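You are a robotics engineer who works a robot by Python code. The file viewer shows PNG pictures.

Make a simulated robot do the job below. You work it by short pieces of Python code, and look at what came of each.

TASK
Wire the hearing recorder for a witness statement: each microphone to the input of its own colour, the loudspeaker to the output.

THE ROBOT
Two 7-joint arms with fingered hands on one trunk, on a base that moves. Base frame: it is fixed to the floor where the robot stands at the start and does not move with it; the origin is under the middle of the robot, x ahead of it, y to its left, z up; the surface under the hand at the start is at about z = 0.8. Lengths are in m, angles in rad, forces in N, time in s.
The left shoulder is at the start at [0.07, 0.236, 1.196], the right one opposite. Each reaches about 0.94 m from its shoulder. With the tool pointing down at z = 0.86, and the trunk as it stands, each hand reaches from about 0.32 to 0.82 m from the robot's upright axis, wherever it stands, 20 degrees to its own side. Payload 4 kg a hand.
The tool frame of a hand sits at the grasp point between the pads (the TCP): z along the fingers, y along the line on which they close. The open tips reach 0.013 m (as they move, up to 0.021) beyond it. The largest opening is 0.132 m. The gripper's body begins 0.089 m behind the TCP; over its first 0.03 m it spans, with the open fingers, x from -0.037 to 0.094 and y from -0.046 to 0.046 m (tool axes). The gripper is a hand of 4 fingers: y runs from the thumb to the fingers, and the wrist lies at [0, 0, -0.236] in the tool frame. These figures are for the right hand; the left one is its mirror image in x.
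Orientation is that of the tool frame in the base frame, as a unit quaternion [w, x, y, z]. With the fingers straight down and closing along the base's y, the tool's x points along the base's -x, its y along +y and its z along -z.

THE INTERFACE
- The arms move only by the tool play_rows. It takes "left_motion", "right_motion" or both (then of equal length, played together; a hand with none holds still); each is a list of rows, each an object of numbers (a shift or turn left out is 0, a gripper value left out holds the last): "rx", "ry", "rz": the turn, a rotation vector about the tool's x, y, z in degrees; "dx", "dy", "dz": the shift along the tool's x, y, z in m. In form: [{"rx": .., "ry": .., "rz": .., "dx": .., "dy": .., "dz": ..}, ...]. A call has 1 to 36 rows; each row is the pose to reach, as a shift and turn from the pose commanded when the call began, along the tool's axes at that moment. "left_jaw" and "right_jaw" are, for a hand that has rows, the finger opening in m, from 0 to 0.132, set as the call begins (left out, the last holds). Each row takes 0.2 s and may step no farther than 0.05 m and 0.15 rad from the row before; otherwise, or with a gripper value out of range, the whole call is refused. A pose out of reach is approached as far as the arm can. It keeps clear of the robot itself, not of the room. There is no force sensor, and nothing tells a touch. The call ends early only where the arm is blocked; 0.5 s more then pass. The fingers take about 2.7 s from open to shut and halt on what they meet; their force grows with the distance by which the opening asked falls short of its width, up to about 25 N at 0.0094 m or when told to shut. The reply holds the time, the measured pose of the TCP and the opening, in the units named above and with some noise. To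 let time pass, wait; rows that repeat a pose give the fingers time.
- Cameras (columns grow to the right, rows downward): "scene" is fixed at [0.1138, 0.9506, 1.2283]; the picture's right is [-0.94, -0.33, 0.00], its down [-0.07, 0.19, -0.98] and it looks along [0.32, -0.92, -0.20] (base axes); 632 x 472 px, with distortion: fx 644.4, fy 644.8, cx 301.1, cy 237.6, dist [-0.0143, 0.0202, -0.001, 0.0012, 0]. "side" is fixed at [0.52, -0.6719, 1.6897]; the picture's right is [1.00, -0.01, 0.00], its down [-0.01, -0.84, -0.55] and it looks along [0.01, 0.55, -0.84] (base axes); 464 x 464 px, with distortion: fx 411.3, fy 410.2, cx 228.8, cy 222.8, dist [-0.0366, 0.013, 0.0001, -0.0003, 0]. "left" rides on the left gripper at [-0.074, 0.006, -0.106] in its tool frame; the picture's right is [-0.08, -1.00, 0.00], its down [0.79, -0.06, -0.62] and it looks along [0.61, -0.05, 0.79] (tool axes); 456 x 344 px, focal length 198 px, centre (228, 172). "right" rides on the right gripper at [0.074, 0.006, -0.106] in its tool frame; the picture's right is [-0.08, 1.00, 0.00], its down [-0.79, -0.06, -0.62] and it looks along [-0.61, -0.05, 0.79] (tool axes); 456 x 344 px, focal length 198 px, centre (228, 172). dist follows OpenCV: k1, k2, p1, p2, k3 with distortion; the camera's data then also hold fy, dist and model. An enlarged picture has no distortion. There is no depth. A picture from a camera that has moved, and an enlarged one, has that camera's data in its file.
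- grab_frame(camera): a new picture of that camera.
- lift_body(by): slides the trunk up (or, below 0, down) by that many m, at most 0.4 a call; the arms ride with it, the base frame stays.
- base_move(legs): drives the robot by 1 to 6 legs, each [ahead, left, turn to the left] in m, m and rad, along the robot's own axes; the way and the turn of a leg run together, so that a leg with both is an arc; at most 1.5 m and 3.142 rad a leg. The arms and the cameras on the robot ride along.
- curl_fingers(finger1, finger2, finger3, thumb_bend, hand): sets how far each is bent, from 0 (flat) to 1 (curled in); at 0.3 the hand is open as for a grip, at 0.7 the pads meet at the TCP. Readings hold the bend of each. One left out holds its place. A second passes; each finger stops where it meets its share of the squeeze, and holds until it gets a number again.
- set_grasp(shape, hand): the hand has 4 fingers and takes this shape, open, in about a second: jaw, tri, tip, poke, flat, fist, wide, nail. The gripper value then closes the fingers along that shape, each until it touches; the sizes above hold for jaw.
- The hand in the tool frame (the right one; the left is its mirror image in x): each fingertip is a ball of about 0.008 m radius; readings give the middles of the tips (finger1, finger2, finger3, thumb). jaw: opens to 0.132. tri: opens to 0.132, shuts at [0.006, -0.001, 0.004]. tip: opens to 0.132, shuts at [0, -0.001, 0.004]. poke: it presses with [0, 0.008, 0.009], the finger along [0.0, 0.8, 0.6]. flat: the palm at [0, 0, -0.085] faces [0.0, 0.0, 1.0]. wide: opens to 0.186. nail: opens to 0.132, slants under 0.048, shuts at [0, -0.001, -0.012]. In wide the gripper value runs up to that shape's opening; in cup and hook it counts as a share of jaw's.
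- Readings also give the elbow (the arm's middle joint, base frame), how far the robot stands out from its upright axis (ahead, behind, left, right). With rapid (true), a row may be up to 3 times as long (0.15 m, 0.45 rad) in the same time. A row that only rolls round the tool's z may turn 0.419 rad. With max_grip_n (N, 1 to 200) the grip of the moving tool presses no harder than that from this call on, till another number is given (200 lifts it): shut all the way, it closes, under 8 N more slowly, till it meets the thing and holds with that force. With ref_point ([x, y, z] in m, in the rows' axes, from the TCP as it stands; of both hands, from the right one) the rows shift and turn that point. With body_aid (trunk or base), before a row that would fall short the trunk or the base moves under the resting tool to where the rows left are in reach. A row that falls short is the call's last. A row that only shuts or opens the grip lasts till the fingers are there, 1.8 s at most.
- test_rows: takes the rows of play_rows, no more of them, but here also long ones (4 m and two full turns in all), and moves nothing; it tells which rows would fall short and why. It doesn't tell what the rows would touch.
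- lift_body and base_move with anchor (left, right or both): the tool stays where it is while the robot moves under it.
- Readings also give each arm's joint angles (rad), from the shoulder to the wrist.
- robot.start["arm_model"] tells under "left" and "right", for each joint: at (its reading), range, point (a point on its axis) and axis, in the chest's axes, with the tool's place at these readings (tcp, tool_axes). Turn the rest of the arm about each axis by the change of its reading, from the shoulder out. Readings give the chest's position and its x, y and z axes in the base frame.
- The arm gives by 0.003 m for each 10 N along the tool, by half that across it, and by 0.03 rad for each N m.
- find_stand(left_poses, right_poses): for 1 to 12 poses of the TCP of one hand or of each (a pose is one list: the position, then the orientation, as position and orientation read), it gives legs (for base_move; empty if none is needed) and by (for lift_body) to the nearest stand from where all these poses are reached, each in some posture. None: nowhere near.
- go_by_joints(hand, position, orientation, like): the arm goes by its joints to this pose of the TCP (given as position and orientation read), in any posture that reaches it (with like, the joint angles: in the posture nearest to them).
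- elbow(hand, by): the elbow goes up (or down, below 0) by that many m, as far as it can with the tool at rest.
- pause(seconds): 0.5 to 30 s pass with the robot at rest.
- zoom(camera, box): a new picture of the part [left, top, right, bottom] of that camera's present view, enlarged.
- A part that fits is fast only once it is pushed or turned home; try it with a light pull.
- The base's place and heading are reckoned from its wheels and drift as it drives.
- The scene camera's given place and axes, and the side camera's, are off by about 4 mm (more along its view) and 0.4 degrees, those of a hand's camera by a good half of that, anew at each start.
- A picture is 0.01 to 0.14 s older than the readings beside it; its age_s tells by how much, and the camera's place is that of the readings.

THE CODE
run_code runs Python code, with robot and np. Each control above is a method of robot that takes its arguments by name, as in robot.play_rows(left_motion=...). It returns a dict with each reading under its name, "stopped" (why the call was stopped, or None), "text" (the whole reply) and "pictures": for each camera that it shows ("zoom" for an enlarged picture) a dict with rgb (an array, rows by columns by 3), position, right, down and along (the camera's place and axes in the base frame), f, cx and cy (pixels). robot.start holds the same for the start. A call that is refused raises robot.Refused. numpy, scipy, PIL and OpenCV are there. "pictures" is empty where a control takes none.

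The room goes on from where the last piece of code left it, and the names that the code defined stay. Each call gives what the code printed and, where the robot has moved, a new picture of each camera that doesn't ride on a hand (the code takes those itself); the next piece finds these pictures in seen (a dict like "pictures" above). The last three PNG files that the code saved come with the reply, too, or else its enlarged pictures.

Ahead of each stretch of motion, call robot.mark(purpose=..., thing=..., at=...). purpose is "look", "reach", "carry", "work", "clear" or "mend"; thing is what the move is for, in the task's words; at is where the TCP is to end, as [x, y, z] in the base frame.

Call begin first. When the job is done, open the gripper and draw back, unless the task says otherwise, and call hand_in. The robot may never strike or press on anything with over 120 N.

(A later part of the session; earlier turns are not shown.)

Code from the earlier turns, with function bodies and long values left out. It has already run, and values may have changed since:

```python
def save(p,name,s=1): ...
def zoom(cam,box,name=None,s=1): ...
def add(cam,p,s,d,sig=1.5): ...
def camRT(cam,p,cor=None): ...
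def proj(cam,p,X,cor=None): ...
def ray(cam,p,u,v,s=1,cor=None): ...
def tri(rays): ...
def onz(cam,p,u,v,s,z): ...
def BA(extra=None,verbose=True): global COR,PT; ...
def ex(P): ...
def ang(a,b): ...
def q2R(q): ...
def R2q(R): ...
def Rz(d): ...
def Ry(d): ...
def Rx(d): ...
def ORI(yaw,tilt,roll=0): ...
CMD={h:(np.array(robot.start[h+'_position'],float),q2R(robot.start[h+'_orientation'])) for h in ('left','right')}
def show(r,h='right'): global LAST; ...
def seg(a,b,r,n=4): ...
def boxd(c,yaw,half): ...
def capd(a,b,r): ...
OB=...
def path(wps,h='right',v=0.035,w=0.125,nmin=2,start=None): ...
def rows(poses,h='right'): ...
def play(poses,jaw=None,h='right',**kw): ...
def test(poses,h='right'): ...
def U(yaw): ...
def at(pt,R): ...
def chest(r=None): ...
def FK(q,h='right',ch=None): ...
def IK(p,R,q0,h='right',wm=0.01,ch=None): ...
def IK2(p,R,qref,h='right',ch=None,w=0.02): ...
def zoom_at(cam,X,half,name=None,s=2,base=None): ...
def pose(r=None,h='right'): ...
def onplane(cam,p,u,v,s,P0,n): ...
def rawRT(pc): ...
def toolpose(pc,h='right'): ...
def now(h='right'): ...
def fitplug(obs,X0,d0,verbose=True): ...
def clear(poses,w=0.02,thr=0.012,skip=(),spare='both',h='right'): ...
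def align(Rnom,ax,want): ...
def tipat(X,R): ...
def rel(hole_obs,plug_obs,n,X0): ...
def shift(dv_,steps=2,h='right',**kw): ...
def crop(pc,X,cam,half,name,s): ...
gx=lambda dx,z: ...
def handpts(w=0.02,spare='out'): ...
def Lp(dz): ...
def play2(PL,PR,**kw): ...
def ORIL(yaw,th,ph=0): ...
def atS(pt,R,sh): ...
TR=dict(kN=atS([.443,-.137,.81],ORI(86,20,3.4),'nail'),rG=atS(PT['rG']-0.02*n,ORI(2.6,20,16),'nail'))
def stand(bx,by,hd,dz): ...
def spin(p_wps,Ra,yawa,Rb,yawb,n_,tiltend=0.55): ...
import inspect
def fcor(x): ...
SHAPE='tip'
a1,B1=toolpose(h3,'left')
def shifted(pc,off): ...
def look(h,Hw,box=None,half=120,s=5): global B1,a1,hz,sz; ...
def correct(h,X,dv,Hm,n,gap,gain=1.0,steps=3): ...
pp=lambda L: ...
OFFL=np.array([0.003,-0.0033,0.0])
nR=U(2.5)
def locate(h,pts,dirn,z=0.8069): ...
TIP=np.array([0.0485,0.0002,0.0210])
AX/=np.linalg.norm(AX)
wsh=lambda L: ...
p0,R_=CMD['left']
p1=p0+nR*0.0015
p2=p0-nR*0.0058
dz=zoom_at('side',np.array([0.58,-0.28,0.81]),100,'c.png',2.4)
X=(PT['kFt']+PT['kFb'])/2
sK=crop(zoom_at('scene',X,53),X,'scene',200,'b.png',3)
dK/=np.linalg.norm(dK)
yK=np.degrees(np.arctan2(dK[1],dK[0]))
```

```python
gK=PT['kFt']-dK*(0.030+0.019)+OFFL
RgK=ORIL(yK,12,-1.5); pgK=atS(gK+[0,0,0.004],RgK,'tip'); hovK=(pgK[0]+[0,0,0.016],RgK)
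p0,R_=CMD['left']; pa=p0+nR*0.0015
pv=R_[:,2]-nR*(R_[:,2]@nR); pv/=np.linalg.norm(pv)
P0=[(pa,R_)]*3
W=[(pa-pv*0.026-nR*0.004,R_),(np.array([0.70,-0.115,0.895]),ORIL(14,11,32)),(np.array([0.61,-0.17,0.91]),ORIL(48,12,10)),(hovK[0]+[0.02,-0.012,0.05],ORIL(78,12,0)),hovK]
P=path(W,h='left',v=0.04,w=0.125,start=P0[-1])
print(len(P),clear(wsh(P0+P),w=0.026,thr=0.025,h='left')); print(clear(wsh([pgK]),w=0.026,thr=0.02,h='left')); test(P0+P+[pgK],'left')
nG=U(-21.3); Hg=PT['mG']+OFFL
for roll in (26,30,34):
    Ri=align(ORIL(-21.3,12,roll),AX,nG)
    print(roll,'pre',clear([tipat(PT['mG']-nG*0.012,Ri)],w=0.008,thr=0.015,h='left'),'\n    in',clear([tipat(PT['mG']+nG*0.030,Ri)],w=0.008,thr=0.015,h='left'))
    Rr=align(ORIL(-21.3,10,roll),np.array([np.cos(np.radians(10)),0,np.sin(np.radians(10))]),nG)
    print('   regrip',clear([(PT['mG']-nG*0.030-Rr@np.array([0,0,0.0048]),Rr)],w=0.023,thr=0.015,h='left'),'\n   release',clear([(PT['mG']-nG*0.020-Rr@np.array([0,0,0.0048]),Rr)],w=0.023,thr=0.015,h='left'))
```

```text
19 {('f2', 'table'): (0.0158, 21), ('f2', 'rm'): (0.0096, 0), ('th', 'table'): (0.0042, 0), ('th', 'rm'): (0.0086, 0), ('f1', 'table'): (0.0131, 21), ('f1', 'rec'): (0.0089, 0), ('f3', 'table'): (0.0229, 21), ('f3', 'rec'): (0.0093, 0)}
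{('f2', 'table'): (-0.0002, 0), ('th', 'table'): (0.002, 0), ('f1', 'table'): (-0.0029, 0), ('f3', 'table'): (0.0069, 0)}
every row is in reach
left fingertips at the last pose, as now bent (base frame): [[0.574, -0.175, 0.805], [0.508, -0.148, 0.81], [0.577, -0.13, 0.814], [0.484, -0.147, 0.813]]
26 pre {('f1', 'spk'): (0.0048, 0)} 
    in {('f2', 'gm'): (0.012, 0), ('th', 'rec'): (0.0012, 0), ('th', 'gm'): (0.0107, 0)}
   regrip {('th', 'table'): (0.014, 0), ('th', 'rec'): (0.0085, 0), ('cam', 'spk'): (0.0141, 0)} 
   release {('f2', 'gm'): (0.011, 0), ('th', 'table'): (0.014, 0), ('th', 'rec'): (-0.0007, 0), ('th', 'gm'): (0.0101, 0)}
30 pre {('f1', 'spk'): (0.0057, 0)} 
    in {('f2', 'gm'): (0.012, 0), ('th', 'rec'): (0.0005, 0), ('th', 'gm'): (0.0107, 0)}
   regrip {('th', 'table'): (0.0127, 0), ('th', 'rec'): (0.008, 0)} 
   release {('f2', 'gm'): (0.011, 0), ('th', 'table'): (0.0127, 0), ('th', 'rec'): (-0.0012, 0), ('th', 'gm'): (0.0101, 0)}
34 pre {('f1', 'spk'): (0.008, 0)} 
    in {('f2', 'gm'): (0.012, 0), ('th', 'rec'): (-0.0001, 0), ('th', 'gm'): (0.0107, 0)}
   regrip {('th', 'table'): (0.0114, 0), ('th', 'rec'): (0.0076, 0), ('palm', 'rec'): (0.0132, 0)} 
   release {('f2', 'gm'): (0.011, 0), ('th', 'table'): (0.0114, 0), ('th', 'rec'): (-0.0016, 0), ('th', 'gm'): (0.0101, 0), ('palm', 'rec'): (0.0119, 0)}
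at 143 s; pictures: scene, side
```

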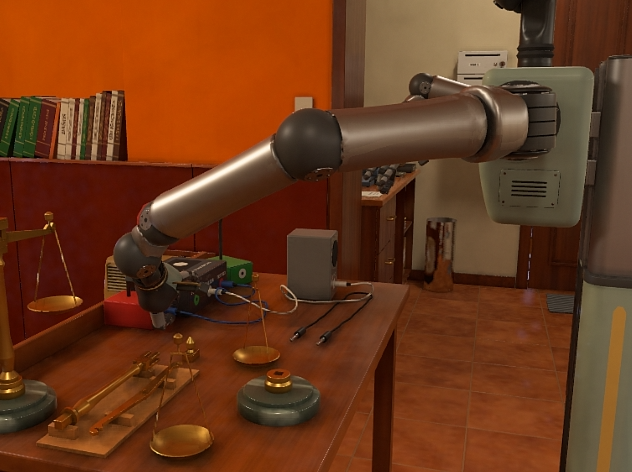

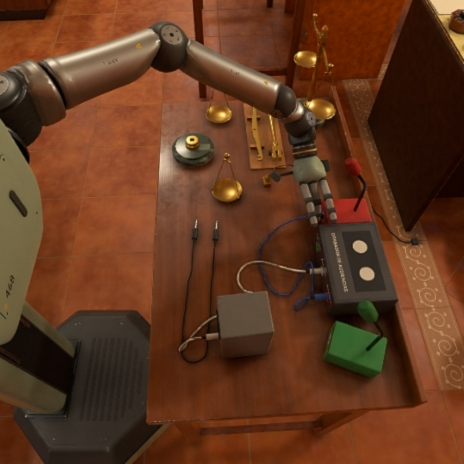

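```python
def RR(yaw,tilt,roll,nn): return align(ORIL(yaw,tilt,roll),np.array([np.cos(np.radians(tilt)),0,np.sin(np.radians(tilt))]),nn)
def short(c): return {a+'-'+b:round(v[0]*1e3,1) for (a,b),v in c.items()}
for tilt in (12,16,20,24):
  for roll in (24,32,40):
    Rr=RR(-21.3,tilt,roll,nG)
    f=lambda L,dz_,w,sp: short(clear([(PT['mG']-nG*L-Rr@np.array([0,0,dz_]),Rr)],w=w,thr=0.009,h='left',spare=sp))
    print(tilt,roll,'pre',f(0.057,0.010,0.006,'in'),'regrip',f(0.032,0.0048,0.023,'both'),'home',f(0.022,0.0048,0.008,'in'),'release',f(0.022,0.0048,0.021,'both'))
```

```text
12 24 pre {'cam-spk': 8.8} regrip {'cam-spk': 6.8} home {'th-rec': 4.7} release {'th-rec': 3.2}
12 32 pre {} regrip {} home {'th-rec': 3.6} release {'th-rec': 2.2}
12 40 pre {} regrip {'palm-rec': 5.0} home {'th-rec': 2.9, 'palm-rec': 2.7} release {'th-rec': 1.7, 'palm-rec': 2.7}
16 24 pre {} regrip {'cam-spk': 0.8} home {'th-rec': 7.8, 'cam-spk': 6.5} release {'th-rec': 6.3, 'cam-spk': 6.5}
16 32 pre {} regrip {} home {'th-rec': 6.7} release {'th-rec': 5.4}
16 40 pre {} regrip {'palm-rec': 8.2} home {'th-rec': 6.1, 'palm-rec': 3.8} release {'th-rec': 4.9, 'palm-rec': 3.8}
20 24 pre {} regrip {'cam-spk': -3.6} home {'cam-spk': -0.1} release {'cam-spk': -0.1}
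20 32 pre {} regrip {'cam-spk': 7.7} home {} release {'th-rec': 8.5}
20 40 pre {} regrip {} home {'palm-rec': 6.4} release {'th-rec': 8.1, 'palm-rec': 6.4}
24 24 pre {'f1-spk': 8.0, 'palm-spk': 3.3} regrip {'cam-spk': -5.1} home {'cam-spk': -6.2} release {'cam-spk': -6.2}
24 32 pre {} regrip {'cam-spk': 4.2} home {'cam-spk': 3.6} release {'cam-spk': 3.6}
24 40 pre {} regrip {} home {} release {}
at 143 s; pictures: none, as the robot has not moved
```

```python
gK=PT['kFt']-dK*(0.030+0.0205)+OFFL
RgK=ORIL(yK,16,-1.5); pgK=atS(gK+[0,0,0.004],RgK,'tip'); hovK=(pgK[0]+[0,0,0.016],RgK)
W=[(pa-pv*0.026-nR*0.004,R_),(np.array([0.70,-0.115,0.895]),ORIL(14,11,32)),(np.array([0.61,-0.17,0.91]),ORIL(48,13,10)),(hovK[0]+[0.02,-0.012,0.05],ORIL(78,15,0)),hovK]
P=path(W,h='left',v=0.04,w=0.125,start=P0[-1])
print(len(P),short(clear(wsh(P0+P),w=0.026,thr=0.02,h='left')))
tx=robot.test_rows(left_motion=rows(P0+P+[pgK],'left'))['text']; print(tx[:200]); assert tx.startswith('every')
robot.mark(purpose='clear',thing="blue lead's plug in the red microphone",at=[float(x) for x in P[3][0]])
r=play(P0+P[:4],jaw=0.025,h='left')
robot.mark(purpose='reach',thing='far plug of the black lead',at=[float(x) for x in pgK[0]])
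r=play(P[4:],h='left')
look('left',gK-OFFL,box=[171,110,281,193],half=200,s=3)
dz=zoom_at('side',np.array([0.74,-0.12,0.82]),50,'c.png',2)
```

```text
19 {'f2-table': 15.9, 'f2-rm': 9.6, 'th-table': 4.2, 'th-rm': 8.6, 'f1-table': 11.5, 'f1-rec': 8.9, 'f3-rec': 9.3}
every row is in reach
left fingertips at the last pose, as now bent (base frame): [[0.574, -0.176, 0.803], [0.508, -0.15, 0.81], [0.577, -0.132, 0.816], [0.484, -0.149, 0.813]]
t 144.9 stopped None pos [ 0.7115 -0.106   0.89  ] err mm [0.51 0.74 0.49] rot err deg [ 0.36 -0.01  0.06] w 0.0246
 bend [0.02, 0.62, 0.01, 0.62] tips [[-0.0228, 0.1017, -0.0119], [0.0, 0.0214, 0.0063], [0.0234, 0.1016, -0.0116], [0.0001, -0.022, 0.0042]] 
 q [1.808, 0.955, -2.14, 1.538, -0.579, 0.419, 0.998] elbow [0.3498, 0.1401, 1.2418] chest [0.0638, -0.3638, 1.2037]
t 148.4 stopped None pos [ 0.497  -0.1502  0.8306] err mm [-1.15  1.13  0.09] rot err deg [ 0.22 -0.2   0.06] w 0.0246
 bend [0.02, 0.62, 0.0, 0.62] tips [[-0.0228, 0.1017, -0.0119], [0.0, 0.0214, 0.0063], [0.0234, 0.1026, -0.013], [0.0001, -0.022, 0.0042]] 
 q [1.871, 0.445, -2.192, 2.046, -1.302, 0.019, 3.023] elbow [0.4453, -0.003, 1.2819] chest [0.064, -0.365, 1.2014]
tool [ 0.4965 -0.1502  0.8292] err [-1.66  1.09 -1.31] [ 0.32 -0.21  0.01]
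at 148 s; pictures: scene, side, a.png, b.png, c.png
```

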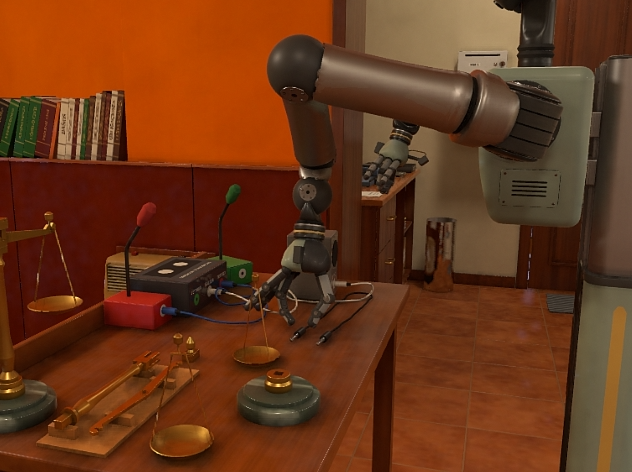

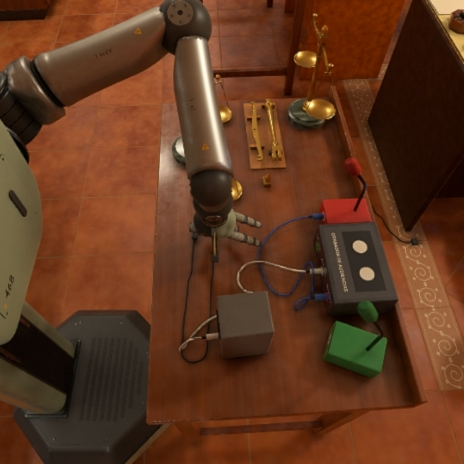

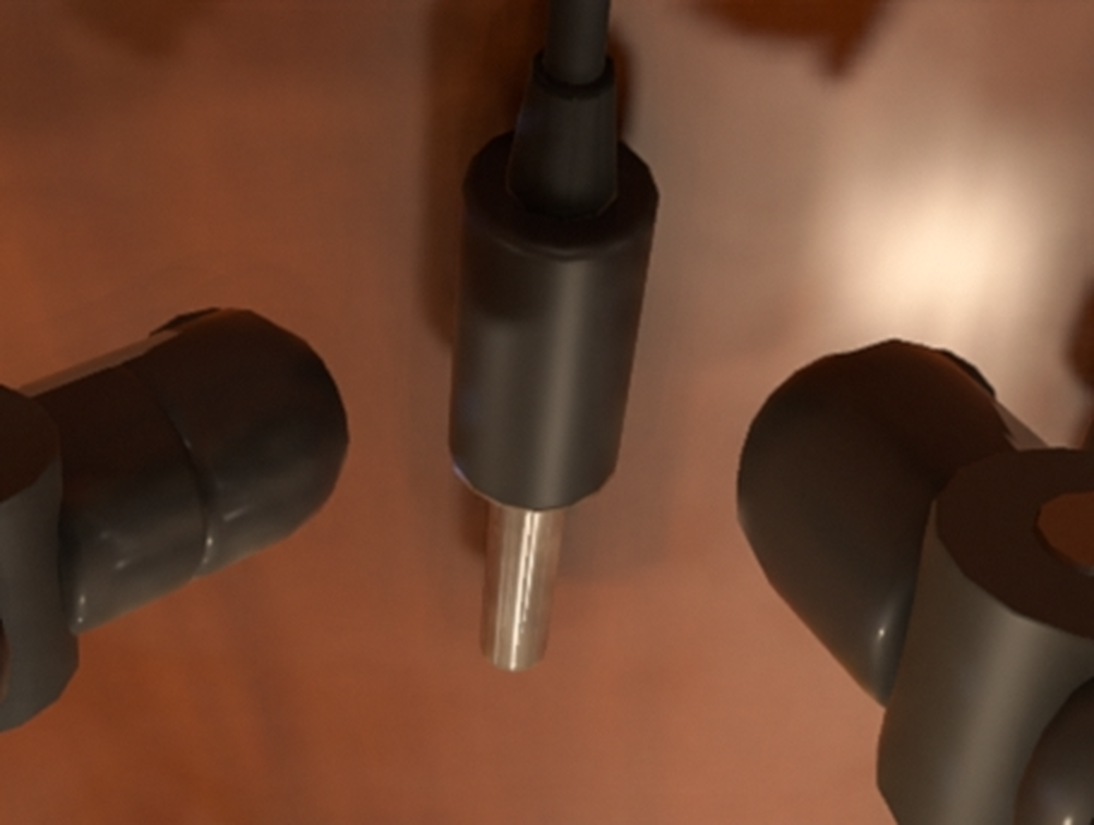

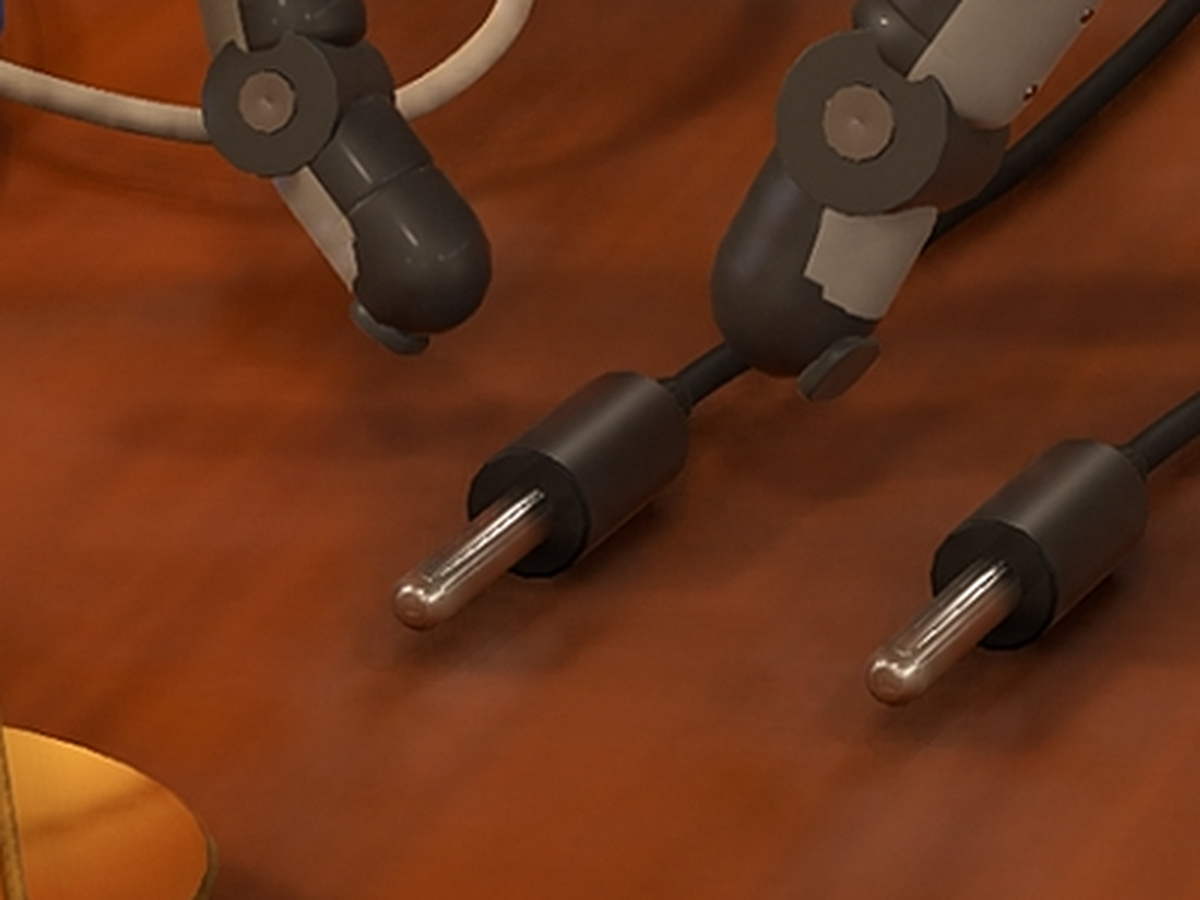

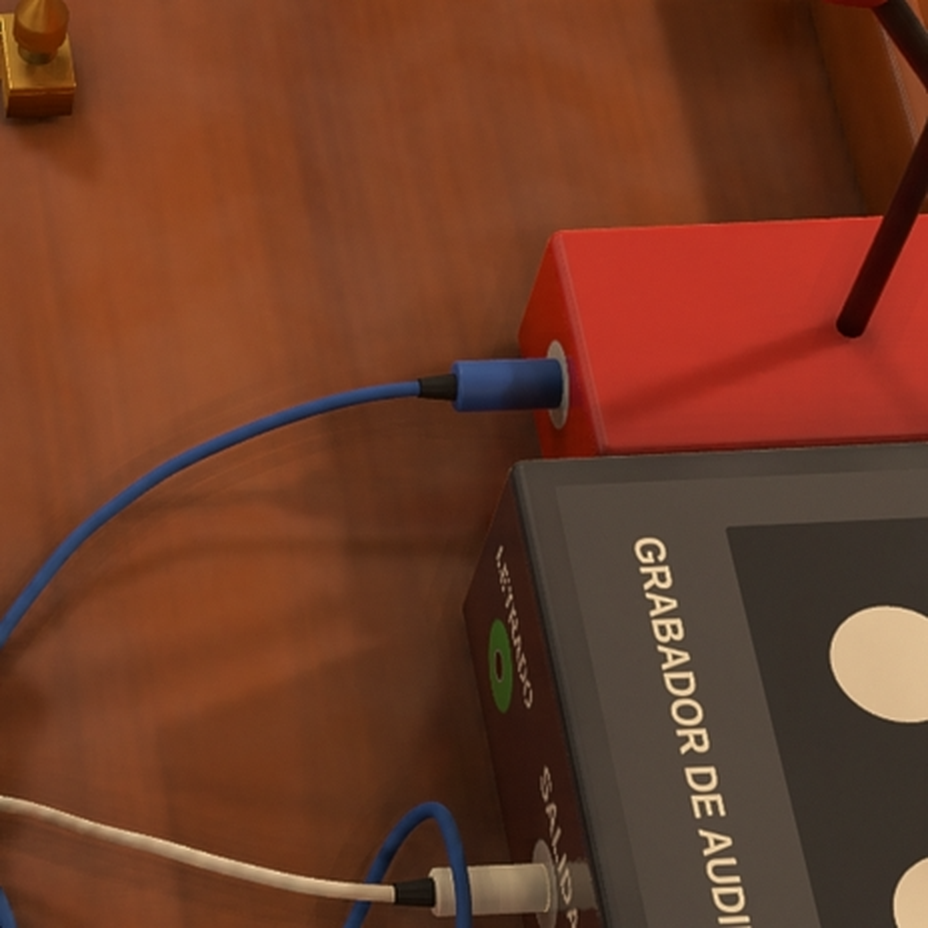

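```python
o,sdK=locate('left',dict(rear=(561,194),front=(533,449),tip=(514,648)),dK)
dxy=sdK*((o['rear'][1]*2+o['front'][1])/3-0.0003)+dK*(o['front'][0]-0.020)
tg=CMD['left'][0]+dxy; tg[2]=0.8118; print(dxy,tg)
P=path([(np.r_[tg[:2],0.821],RgK),(tg,RgK)],h='left',v=0.007); print(len(P))
r=play(P,h='left')
look('left',gK-OFFL,box=[171,110,281,193],half=200,s=3)
```

```text
rear [ 0.4962 -0.1568  0.8069] along -7.6 right 0.7
   front [ 0.4982 -0.1299  0.8069] along 19.3 right 1.0
   tip [ 0.4999 -0.102   0.8069] along 47.2 right 1.0
[ 0.0005 -0.0007  0.    ] [ 0.4986 -0.1521  0.8118]
4
t 149.4 stopped None pos [ 0.4996 -0.1515  0.8149] err mm [0.98 0.56 3.1 ] rot err deg [ 0.53 -0.34 -0.13] w 0.0252
 bend [0.02, 0.63, 0.0, 0.62] tips [[-0.0228, 0.1017, -0.0119], [0.0004, 0.02, 0.0048], [0.0234, 0.1026, -0.013], [0.0001, -0.022, 0.0042]] 
 q [1.833, 0.433, -2.204, 2.016, -1.286, -0.014, 3.014] elbow [0.4481, -0.0063, 1.2682] chest [0.0636, -0.3656, 1.2019]
tool [ 0.4987 -0.1511  0.8149] err [0.11 0.96 3.14] [ 0.35 -0.53 -0.15]
at 149 s; pictures: scene, side, a.png, b.png
```

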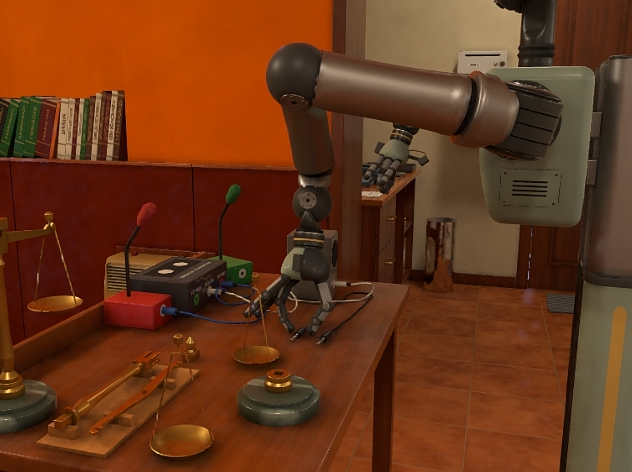

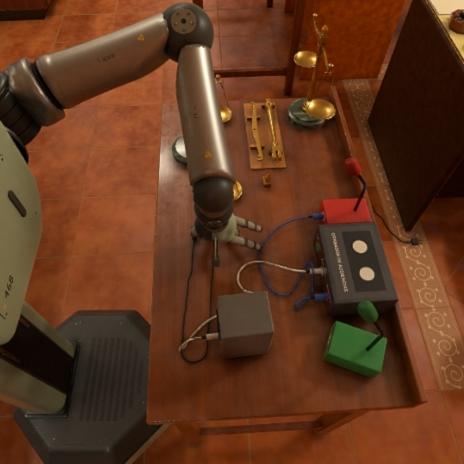

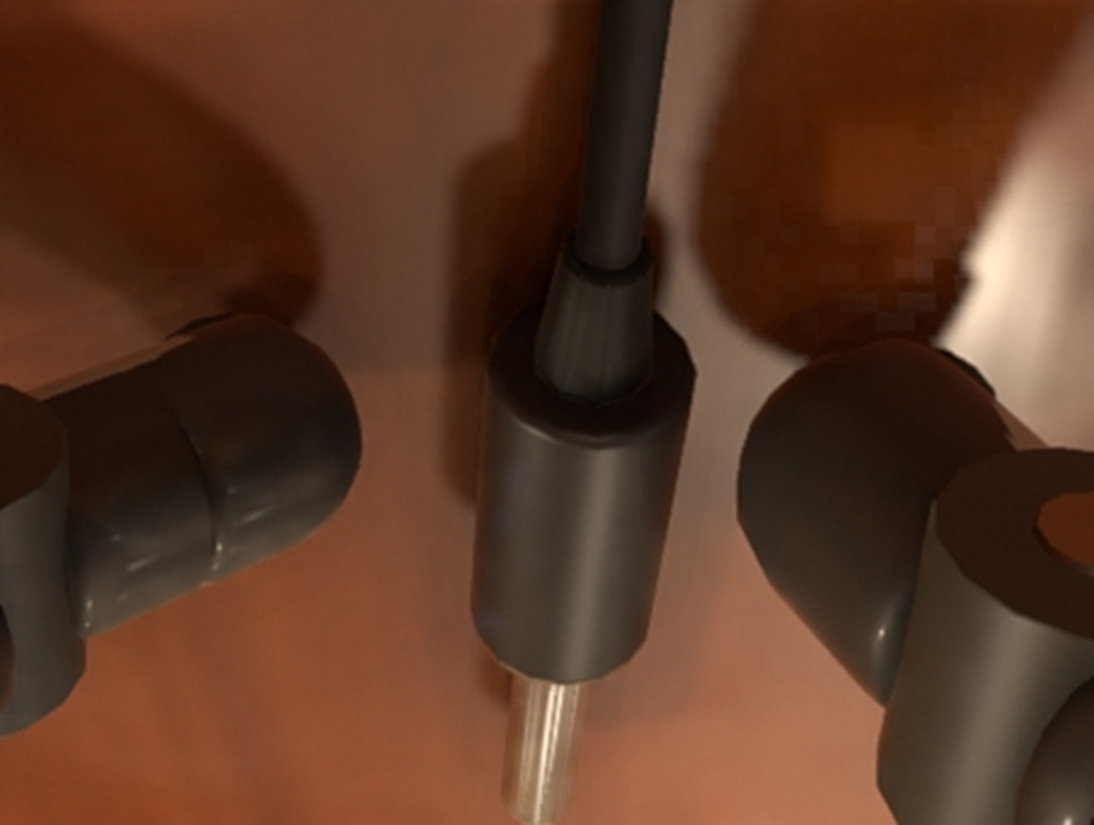

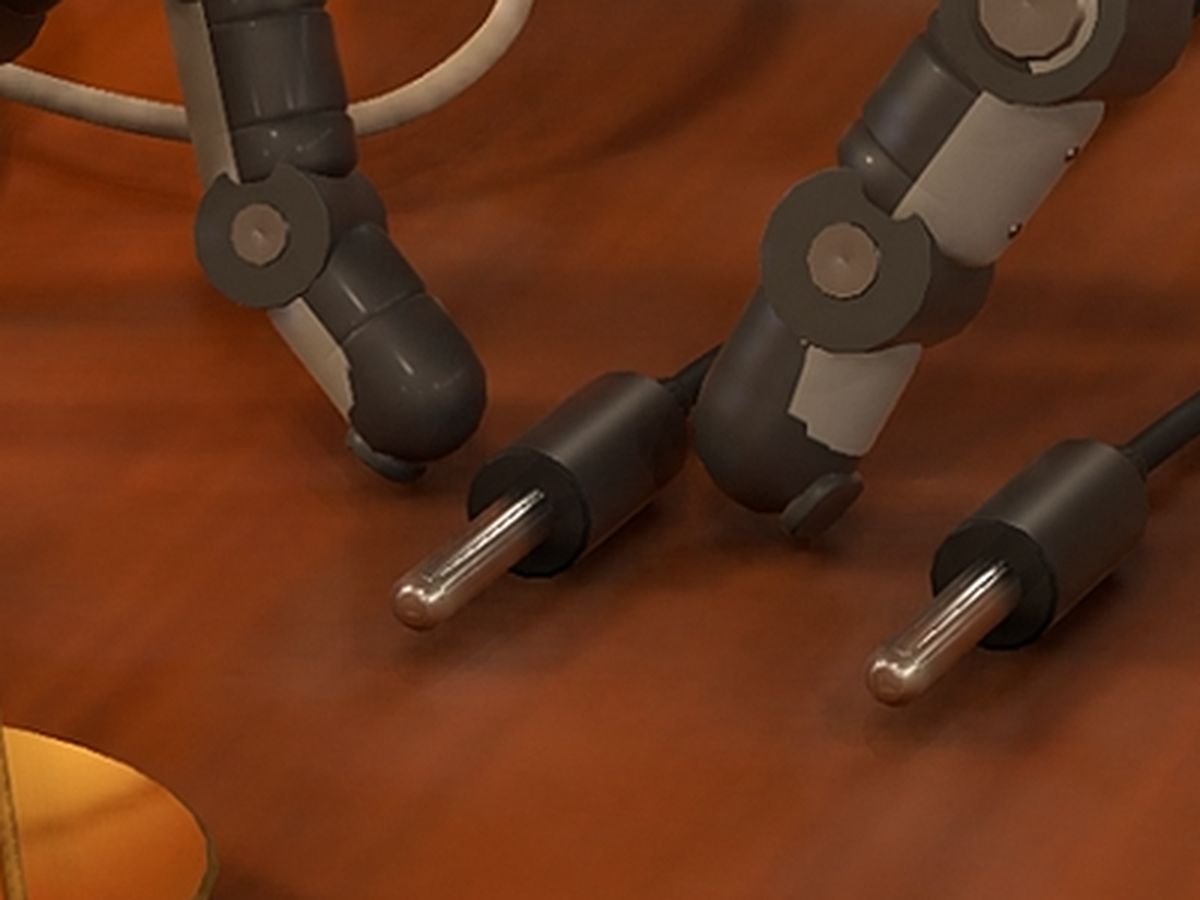

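```python
tg=tg+np.array([-0.0014,0,0])
r=play([(tg,RgK)]*4,jaw=0.0,h='left',max_grip_n=18)
w0=r['left_width']
if w0>0.005:
    robot.mark(purpose='carry',thing="black lead's plug to the green microphone",at=[0.69,-0.395,0.84])
    P1=path([(tg+[0,0,0.012],RgK),(tg+[0.002,-0.004,0.036],RgK)],h='left',v=0.012)
    r=play(P1,h='left')
look('left',gK-OFFL+[0,0,0.032],half=160,s=3.75)
```

```text
t 150.7 stopped None pos [ 0.4965 -0.1515  0.8151] err mm [-0.72  0.56  3.3 ] rot err deg [ 0.48  0.07 -0.15] w 0.0079
 bend [0.02, 0.67, 0.0, 0.68] tips [[-0.0228, 0.1017, -0.0119], [-0.0005, 0.0123, 0.0051], [0.0234, 0.1026, -0.013], [-0.0001, -0.0134, 0.0034]] 
 q [1.833, 0.435, -2.204, 2.019, -1.288, -0.009, 3.014] elbow [0.4481, -0.0063, 1.2682] chest [0.0631, -0.3658, 1.2017]
t 152.0 stopped None pos [ 0.4975 -0.1551  0.848 ] err mm [-1.72  0.96  0.2 ] rot err deg [ 0.38 -0.18 -0.1 ] w 0.0091
 bend [0.26, 0.68, 0.18, 0.67] tips [[-0.0237, 0.0782, 0.0037], [-0.0006, 0.0112, 0.0047], [0.023, 0.0851, 0.0011], [0.0001, -0.0131, 0.0025]] 
 q [1.871, 0.457, -2.14, 2.051, -1.351, 0.037, 3.021] elbow [0.4476, 0.0012, 1.2845] chest [0.064, -0.3647, 1.206]
tool [ 0.499  -0.1553  0.8478] err [-0.22  0.78  0.02] [ 0.22 -0.24 -0.2 ]
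at 152 s; pictures: scene, side, a.png, b.png
```

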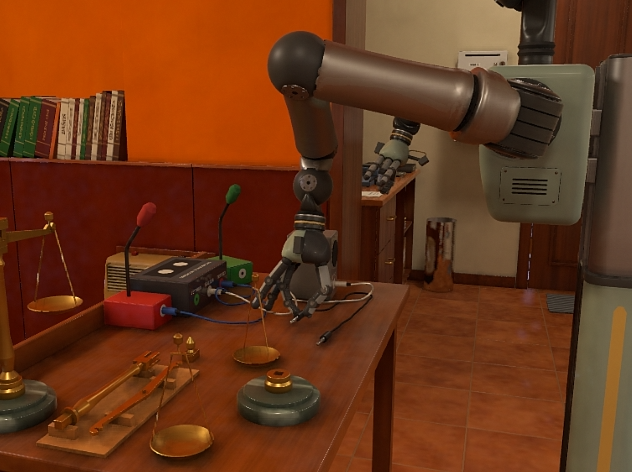

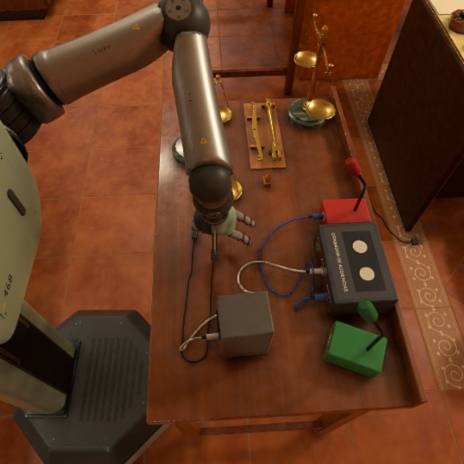

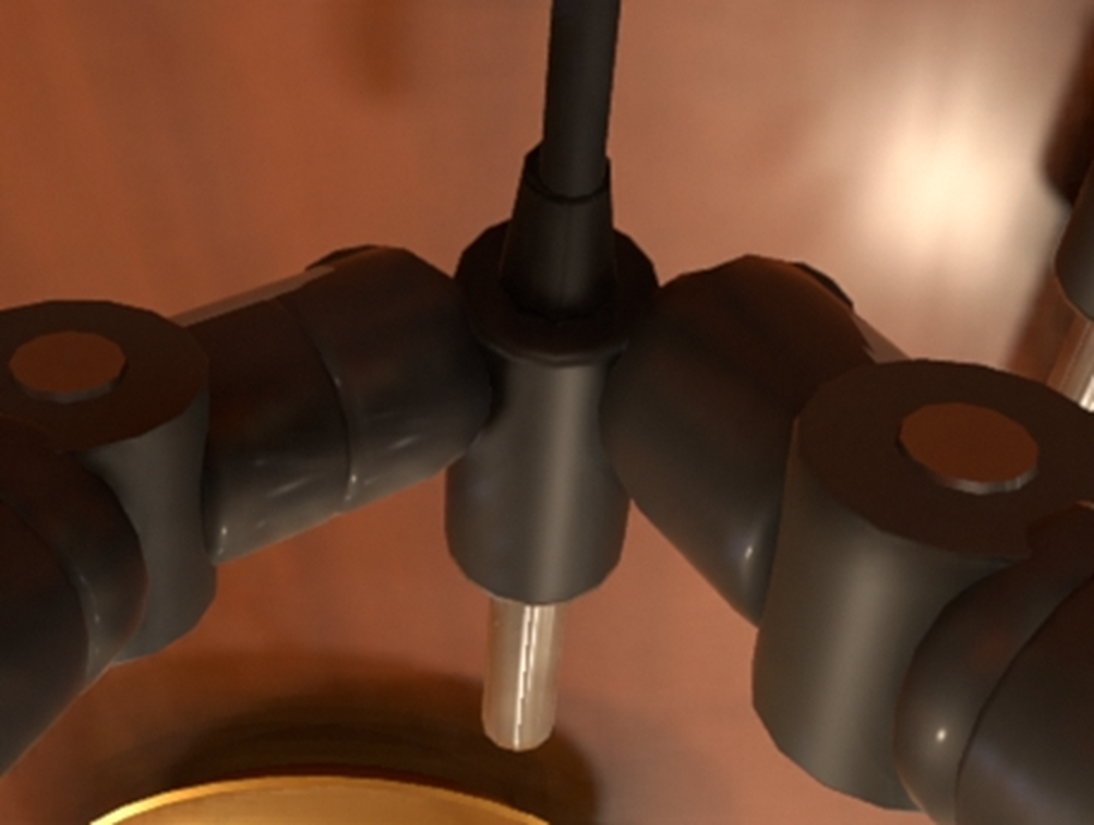

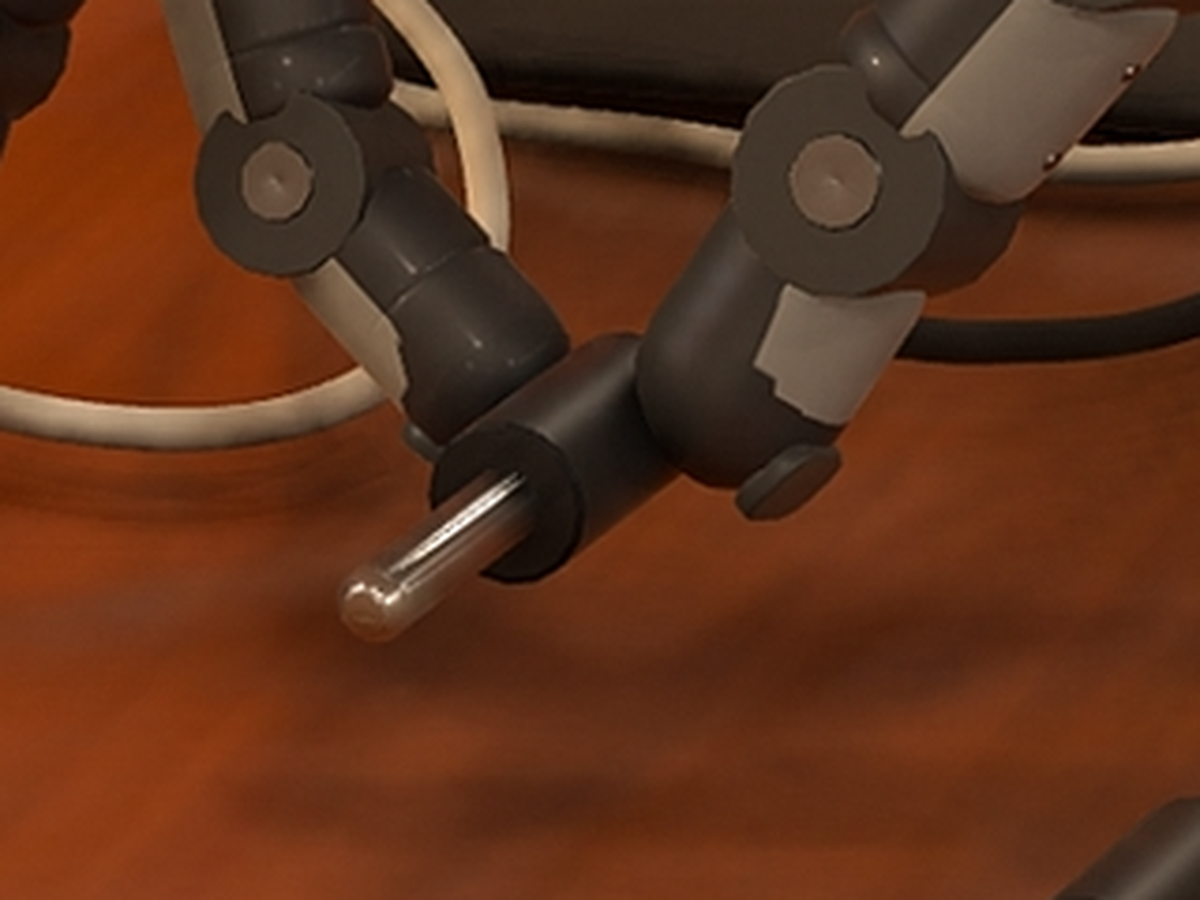

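```python
szo=shifted(sz,OFFL)
X,dv=fitplug([('left',hz,2.4,0.0594,558,292,3),('left',hz,2.4,0.030,536,535,5),('left',hz,2.4,0.001,518,722,4),('scene',szo,3.75,0.0,370,609,8),('scene',szo,3.75,0.030,507,503,8)],a1+B1@TIP,dK)
TIP=B1.T@(X-a1); AX=B1.T@dv; print('TIP',TIP,'AX',AX,'axis at pinch',TIP-AX*(TIP[0]/AX[0]))
def pts(poses,w,spare,h,shape):
    global SHAPE
    s0=SHAPE; SHAPE=shape; S=handpts(w,spare); SHAPE=s0; M=np.array([1 if h=='right' else -1,1,1]); out={}
    for k,L in S.items():
        C=np.array([c*M for c,_ in L]); rr=np.array([x for _,x in L]); out[k]=(np.array([p+C@R.T for p,R in poses]),rr)
    return out
def handhand(PL,wl,PR,wr,shr='tip'):
    A=pts(PL,wl,'both','left','tip'); Bq=pts(PR,wr,'out','right',shr); best=(1,)
    for k,(Xa,ra) in A.items():
        for j,(Xb,rb) in Bq.items():
            D=np.linalg.norm(Xa[:,:,None]-Xb[:,None,:],axis=-1)-ra[:,None]-rb[None,:]
            if D.min()<best[0]: best=(round(float(D.min()),4),k,j)
    return best
Ri=align(ORIL(-21.3,16,34),AX,nG); Hg=PT['mG']+OFFL
pre=tipat(Hg-nG*0.009,Ri); home=tipat(Hg+nG*0.030,Ri)
print('pre',short(clear(wsh([pre]),w=0.006,thr=0.015,h='left',spare='in')),'home',short(clear(wsh([home]),w=0.006,thr=0.015,h='left',spare='in')))
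ps_,Rs=TR['steady']
for wr in (0.09,0.11,0.125):
    thumb=np.array([0,-wr/2-0.0097,0.0035]); st=(np.array([0.785,-0.447,0.865])-Rs@thumb,Rs)
    print(wr,st[0].round(4),short(clear([st],w=wr,thr=0.03,h='right',spare='out')),handhand(wsh([home]),0.02,[st],wr))
print(OB['gm'](np.array([[0.785,-0.447,0.865],[0.79,-0.46,0.865],[0.79,-0.47,0.865]])))
dg=zoom_at('side',np.array([0.77,-0.43,0.87]),70,'c.png',2)
for Y in ([0.785,-0.447,0.854],[0.80,-0.465,0.854]): print((proj('side',dg,np.array(Y))*2).round(0))
```

```text
tip [ 0.5019 -0.1027  0.8393] yaw,pitch [87.09 -2.47] res [ 0.1 -0.6  0.1  1.3  0.8 -0.5 -1.4  0.9 -0.9 -1.5]
TIP [ 0.0482 -0.0003  0.0229] AX [ 0.947  -0.0138  0.321 ] axis at pinch [0.     0.0004 0.0066]
pre {'f1-spk': 10.9} home {'f2-gm': 12.6, 'th-rec': 7.2, 'th-gm': 11.5}
0.09 [ 0.79   -0.4149  0.9091] {'f2-ghead': -3.6, 'f2-gstalk': -10.4, 'th-gm': 1.3, 'f1-ghead': -3.6, 'f1-gstalk': 3.3, 'f3-ghead': 4.9, 'f3-gstalk': 6.7, 'palm-ghead': 15.5, 'palm-gstalk': 26.1} (0.0315, 'box', 'f1')
0.11 [ 0.7912 -0.4085  0.9168] {'f2-ghead': -11.7, 'f2-gstalk': -9.7, 'th-gm': 1.3, 'f1-ghead': -7.1, 'f1-gstalk': 2.2, 'f3-ghead': 2.4, 'f3-gstalk': 10.2, 'palm-ghead': 8.2, 'palm-gstalk': 19.9} (0.0365, 'box', 'f2')
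0.125 [ 0.792  -0.4038  0.9225] {'f2-ghead': -18.9, 'f2-gstalk': -10.3, 'th-gm': 1.3, 'f1-ghead': -8.2, 'f1-gstalk': 2.3, 'f3-ghead': 1.8, 'f3-gstalk': 11.6, 'palm-ghead': 3.1, 'palm-gstalk': 16.0} (0.0382, 'f3', 'th')
[0.011 0.011 0.011]
[501. 525.]
[560. 584.]
at 152 s; pictures: c.png
```

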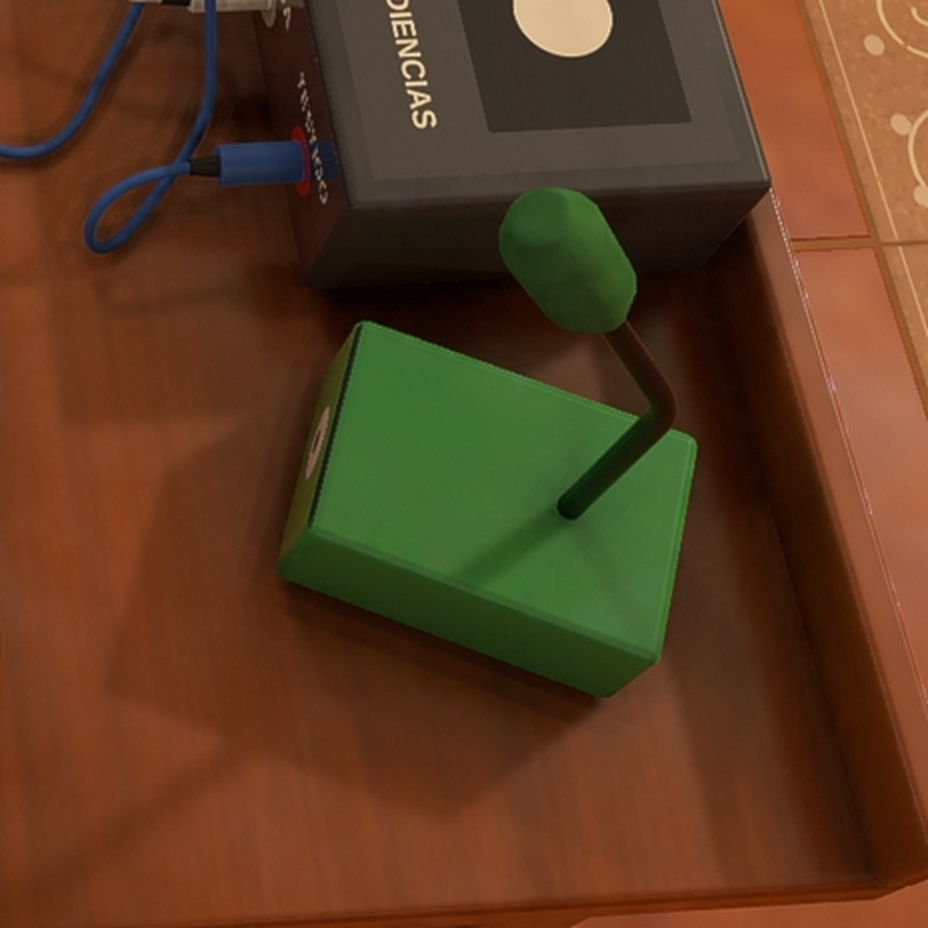

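```python
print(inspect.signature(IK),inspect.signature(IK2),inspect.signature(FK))
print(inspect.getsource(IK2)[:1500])
sG=np.array([-nG[1],nG[0],0])   # to the left of the socket's axis
regr=(Hg-nG*0.031-Ri@np.array([0,0,0.0048]),Ri)
LP=pts(wsh([pre,home,regr]),0.02,'both','left','tip'); LX=np.concatenate([v[0].reshape(-1,3) for v in LP.values()]); LR=np.concatenate([np.tile(v[1],3) for v in LP.values()])
RP=pts([(np.zeros(3),np.eye(3))],0.025,'out','right','nail'); names=sum([[k]*len(v[1]) for k,v in RP.items()],[]); C=np.concatenate([v[0][0] for v in RP.values()]); CR=np.concatenate([v[1] for v in RP.values()])
pin=np.array([k in('th','f2') for k in names])
res=[]
for yaw in range(-60,101,10):
  for tilt in range(-30,56,10):
    for roll in range(-20,51,10):
        R_=ORI(yaw,tilt,roll); Y=C@R_.T
        low=Y[:,2]-CR; i=np.where(pin)[0][low[pin].argmin()]
        for al in (0.045,0.06,0.075,0.092):
          for lat in (-0.012,-0.022):
            c=PT['mG']+nG*al+sG*lat; c[2]=0.854+CR[i]; p=c-Y[i]; Z=Y+p
            m={o:(OB[o](Z)-CR).min() for o in ('ghead','gstalk','lip','rec','table','spk')}
            m['gm']=(OB['gm'](Z[~pin])-CR[~pin]).min()+0.01
            if min(m.values())<0.012: continue
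            m['left']=(np.linalg.norm(Z[:,None]-LX[None],axis=-1)-CR[:,None]-LR[None]).min()
            res.append((min(m.values()),yaw,tilt,roll,al,lat,names[i],int(i),min(m,key=m.get),p))
res.sort(key=lambda x:-x[0]); print(len(res))
for x in res[:40]: print(round(x[0]*1e3,1),x[1:9],x[9].round(3))
```

```text
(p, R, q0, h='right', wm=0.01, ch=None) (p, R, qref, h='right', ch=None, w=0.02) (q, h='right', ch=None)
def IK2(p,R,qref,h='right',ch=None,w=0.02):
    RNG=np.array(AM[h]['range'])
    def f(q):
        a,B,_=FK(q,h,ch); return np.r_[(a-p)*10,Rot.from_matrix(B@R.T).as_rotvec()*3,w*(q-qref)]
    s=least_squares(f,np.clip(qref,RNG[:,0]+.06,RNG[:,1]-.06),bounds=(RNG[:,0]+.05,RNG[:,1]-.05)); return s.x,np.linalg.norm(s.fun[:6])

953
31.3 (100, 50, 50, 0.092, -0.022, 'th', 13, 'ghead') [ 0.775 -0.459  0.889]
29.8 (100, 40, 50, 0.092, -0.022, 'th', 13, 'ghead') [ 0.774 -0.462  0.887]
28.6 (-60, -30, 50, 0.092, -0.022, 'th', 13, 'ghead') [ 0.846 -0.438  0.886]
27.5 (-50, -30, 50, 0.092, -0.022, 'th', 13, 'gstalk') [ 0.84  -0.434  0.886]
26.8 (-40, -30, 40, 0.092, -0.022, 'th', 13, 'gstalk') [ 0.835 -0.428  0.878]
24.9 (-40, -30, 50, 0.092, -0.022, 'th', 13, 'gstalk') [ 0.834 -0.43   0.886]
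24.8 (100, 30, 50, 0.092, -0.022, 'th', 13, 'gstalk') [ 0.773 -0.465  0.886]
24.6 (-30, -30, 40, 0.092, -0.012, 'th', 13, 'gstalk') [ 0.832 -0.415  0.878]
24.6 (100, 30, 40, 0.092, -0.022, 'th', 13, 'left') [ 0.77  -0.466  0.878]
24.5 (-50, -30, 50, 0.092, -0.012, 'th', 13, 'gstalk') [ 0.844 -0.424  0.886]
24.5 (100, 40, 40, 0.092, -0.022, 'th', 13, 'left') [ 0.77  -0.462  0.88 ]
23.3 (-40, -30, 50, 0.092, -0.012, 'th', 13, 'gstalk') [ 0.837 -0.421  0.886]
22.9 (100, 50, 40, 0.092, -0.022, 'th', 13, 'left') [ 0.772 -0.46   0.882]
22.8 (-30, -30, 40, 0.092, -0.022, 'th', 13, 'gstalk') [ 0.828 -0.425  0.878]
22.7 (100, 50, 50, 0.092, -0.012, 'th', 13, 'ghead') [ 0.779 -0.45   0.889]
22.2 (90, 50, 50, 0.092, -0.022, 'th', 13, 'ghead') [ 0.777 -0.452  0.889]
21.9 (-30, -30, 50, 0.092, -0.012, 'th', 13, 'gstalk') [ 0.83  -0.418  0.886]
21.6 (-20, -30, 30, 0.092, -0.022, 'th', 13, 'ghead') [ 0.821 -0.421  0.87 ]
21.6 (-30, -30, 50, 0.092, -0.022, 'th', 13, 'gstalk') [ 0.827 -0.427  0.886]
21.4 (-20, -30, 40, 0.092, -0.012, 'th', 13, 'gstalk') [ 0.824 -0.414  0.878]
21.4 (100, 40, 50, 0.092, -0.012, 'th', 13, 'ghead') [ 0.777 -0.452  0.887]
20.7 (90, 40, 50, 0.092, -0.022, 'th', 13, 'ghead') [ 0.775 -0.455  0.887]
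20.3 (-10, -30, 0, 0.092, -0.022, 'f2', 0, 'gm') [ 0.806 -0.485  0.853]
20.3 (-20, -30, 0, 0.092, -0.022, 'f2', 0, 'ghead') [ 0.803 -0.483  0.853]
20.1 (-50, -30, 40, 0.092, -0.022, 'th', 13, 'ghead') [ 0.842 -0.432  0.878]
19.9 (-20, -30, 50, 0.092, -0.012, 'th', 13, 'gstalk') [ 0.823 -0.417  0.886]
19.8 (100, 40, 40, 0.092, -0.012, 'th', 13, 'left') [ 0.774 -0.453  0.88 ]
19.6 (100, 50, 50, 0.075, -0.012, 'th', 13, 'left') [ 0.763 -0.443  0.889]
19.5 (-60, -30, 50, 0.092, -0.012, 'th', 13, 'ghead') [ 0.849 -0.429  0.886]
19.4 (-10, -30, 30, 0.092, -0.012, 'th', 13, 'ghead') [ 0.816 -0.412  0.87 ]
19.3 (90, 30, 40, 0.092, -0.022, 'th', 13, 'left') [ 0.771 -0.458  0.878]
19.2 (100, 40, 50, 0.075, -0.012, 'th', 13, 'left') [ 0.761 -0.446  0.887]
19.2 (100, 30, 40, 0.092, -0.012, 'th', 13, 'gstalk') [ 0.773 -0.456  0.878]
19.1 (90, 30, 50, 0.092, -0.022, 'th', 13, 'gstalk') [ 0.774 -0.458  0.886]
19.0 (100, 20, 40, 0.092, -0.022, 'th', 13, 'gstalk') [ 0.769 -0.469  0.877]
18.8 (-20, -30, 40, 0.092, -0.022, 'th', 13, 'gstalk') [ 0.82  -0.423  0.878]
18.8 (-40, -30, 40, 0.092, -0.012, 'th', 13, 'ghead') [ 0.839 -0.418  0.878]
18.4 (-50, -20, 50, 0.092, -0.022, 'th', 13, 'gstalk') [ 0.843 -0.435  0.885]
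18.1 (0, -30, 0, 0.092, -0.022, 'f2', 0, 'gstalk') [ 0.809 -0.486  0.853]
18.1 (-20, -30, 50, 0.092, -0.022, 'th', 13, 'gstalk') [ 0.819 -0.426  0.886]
at 152 s; pictures: none, as the robot has not moved
```

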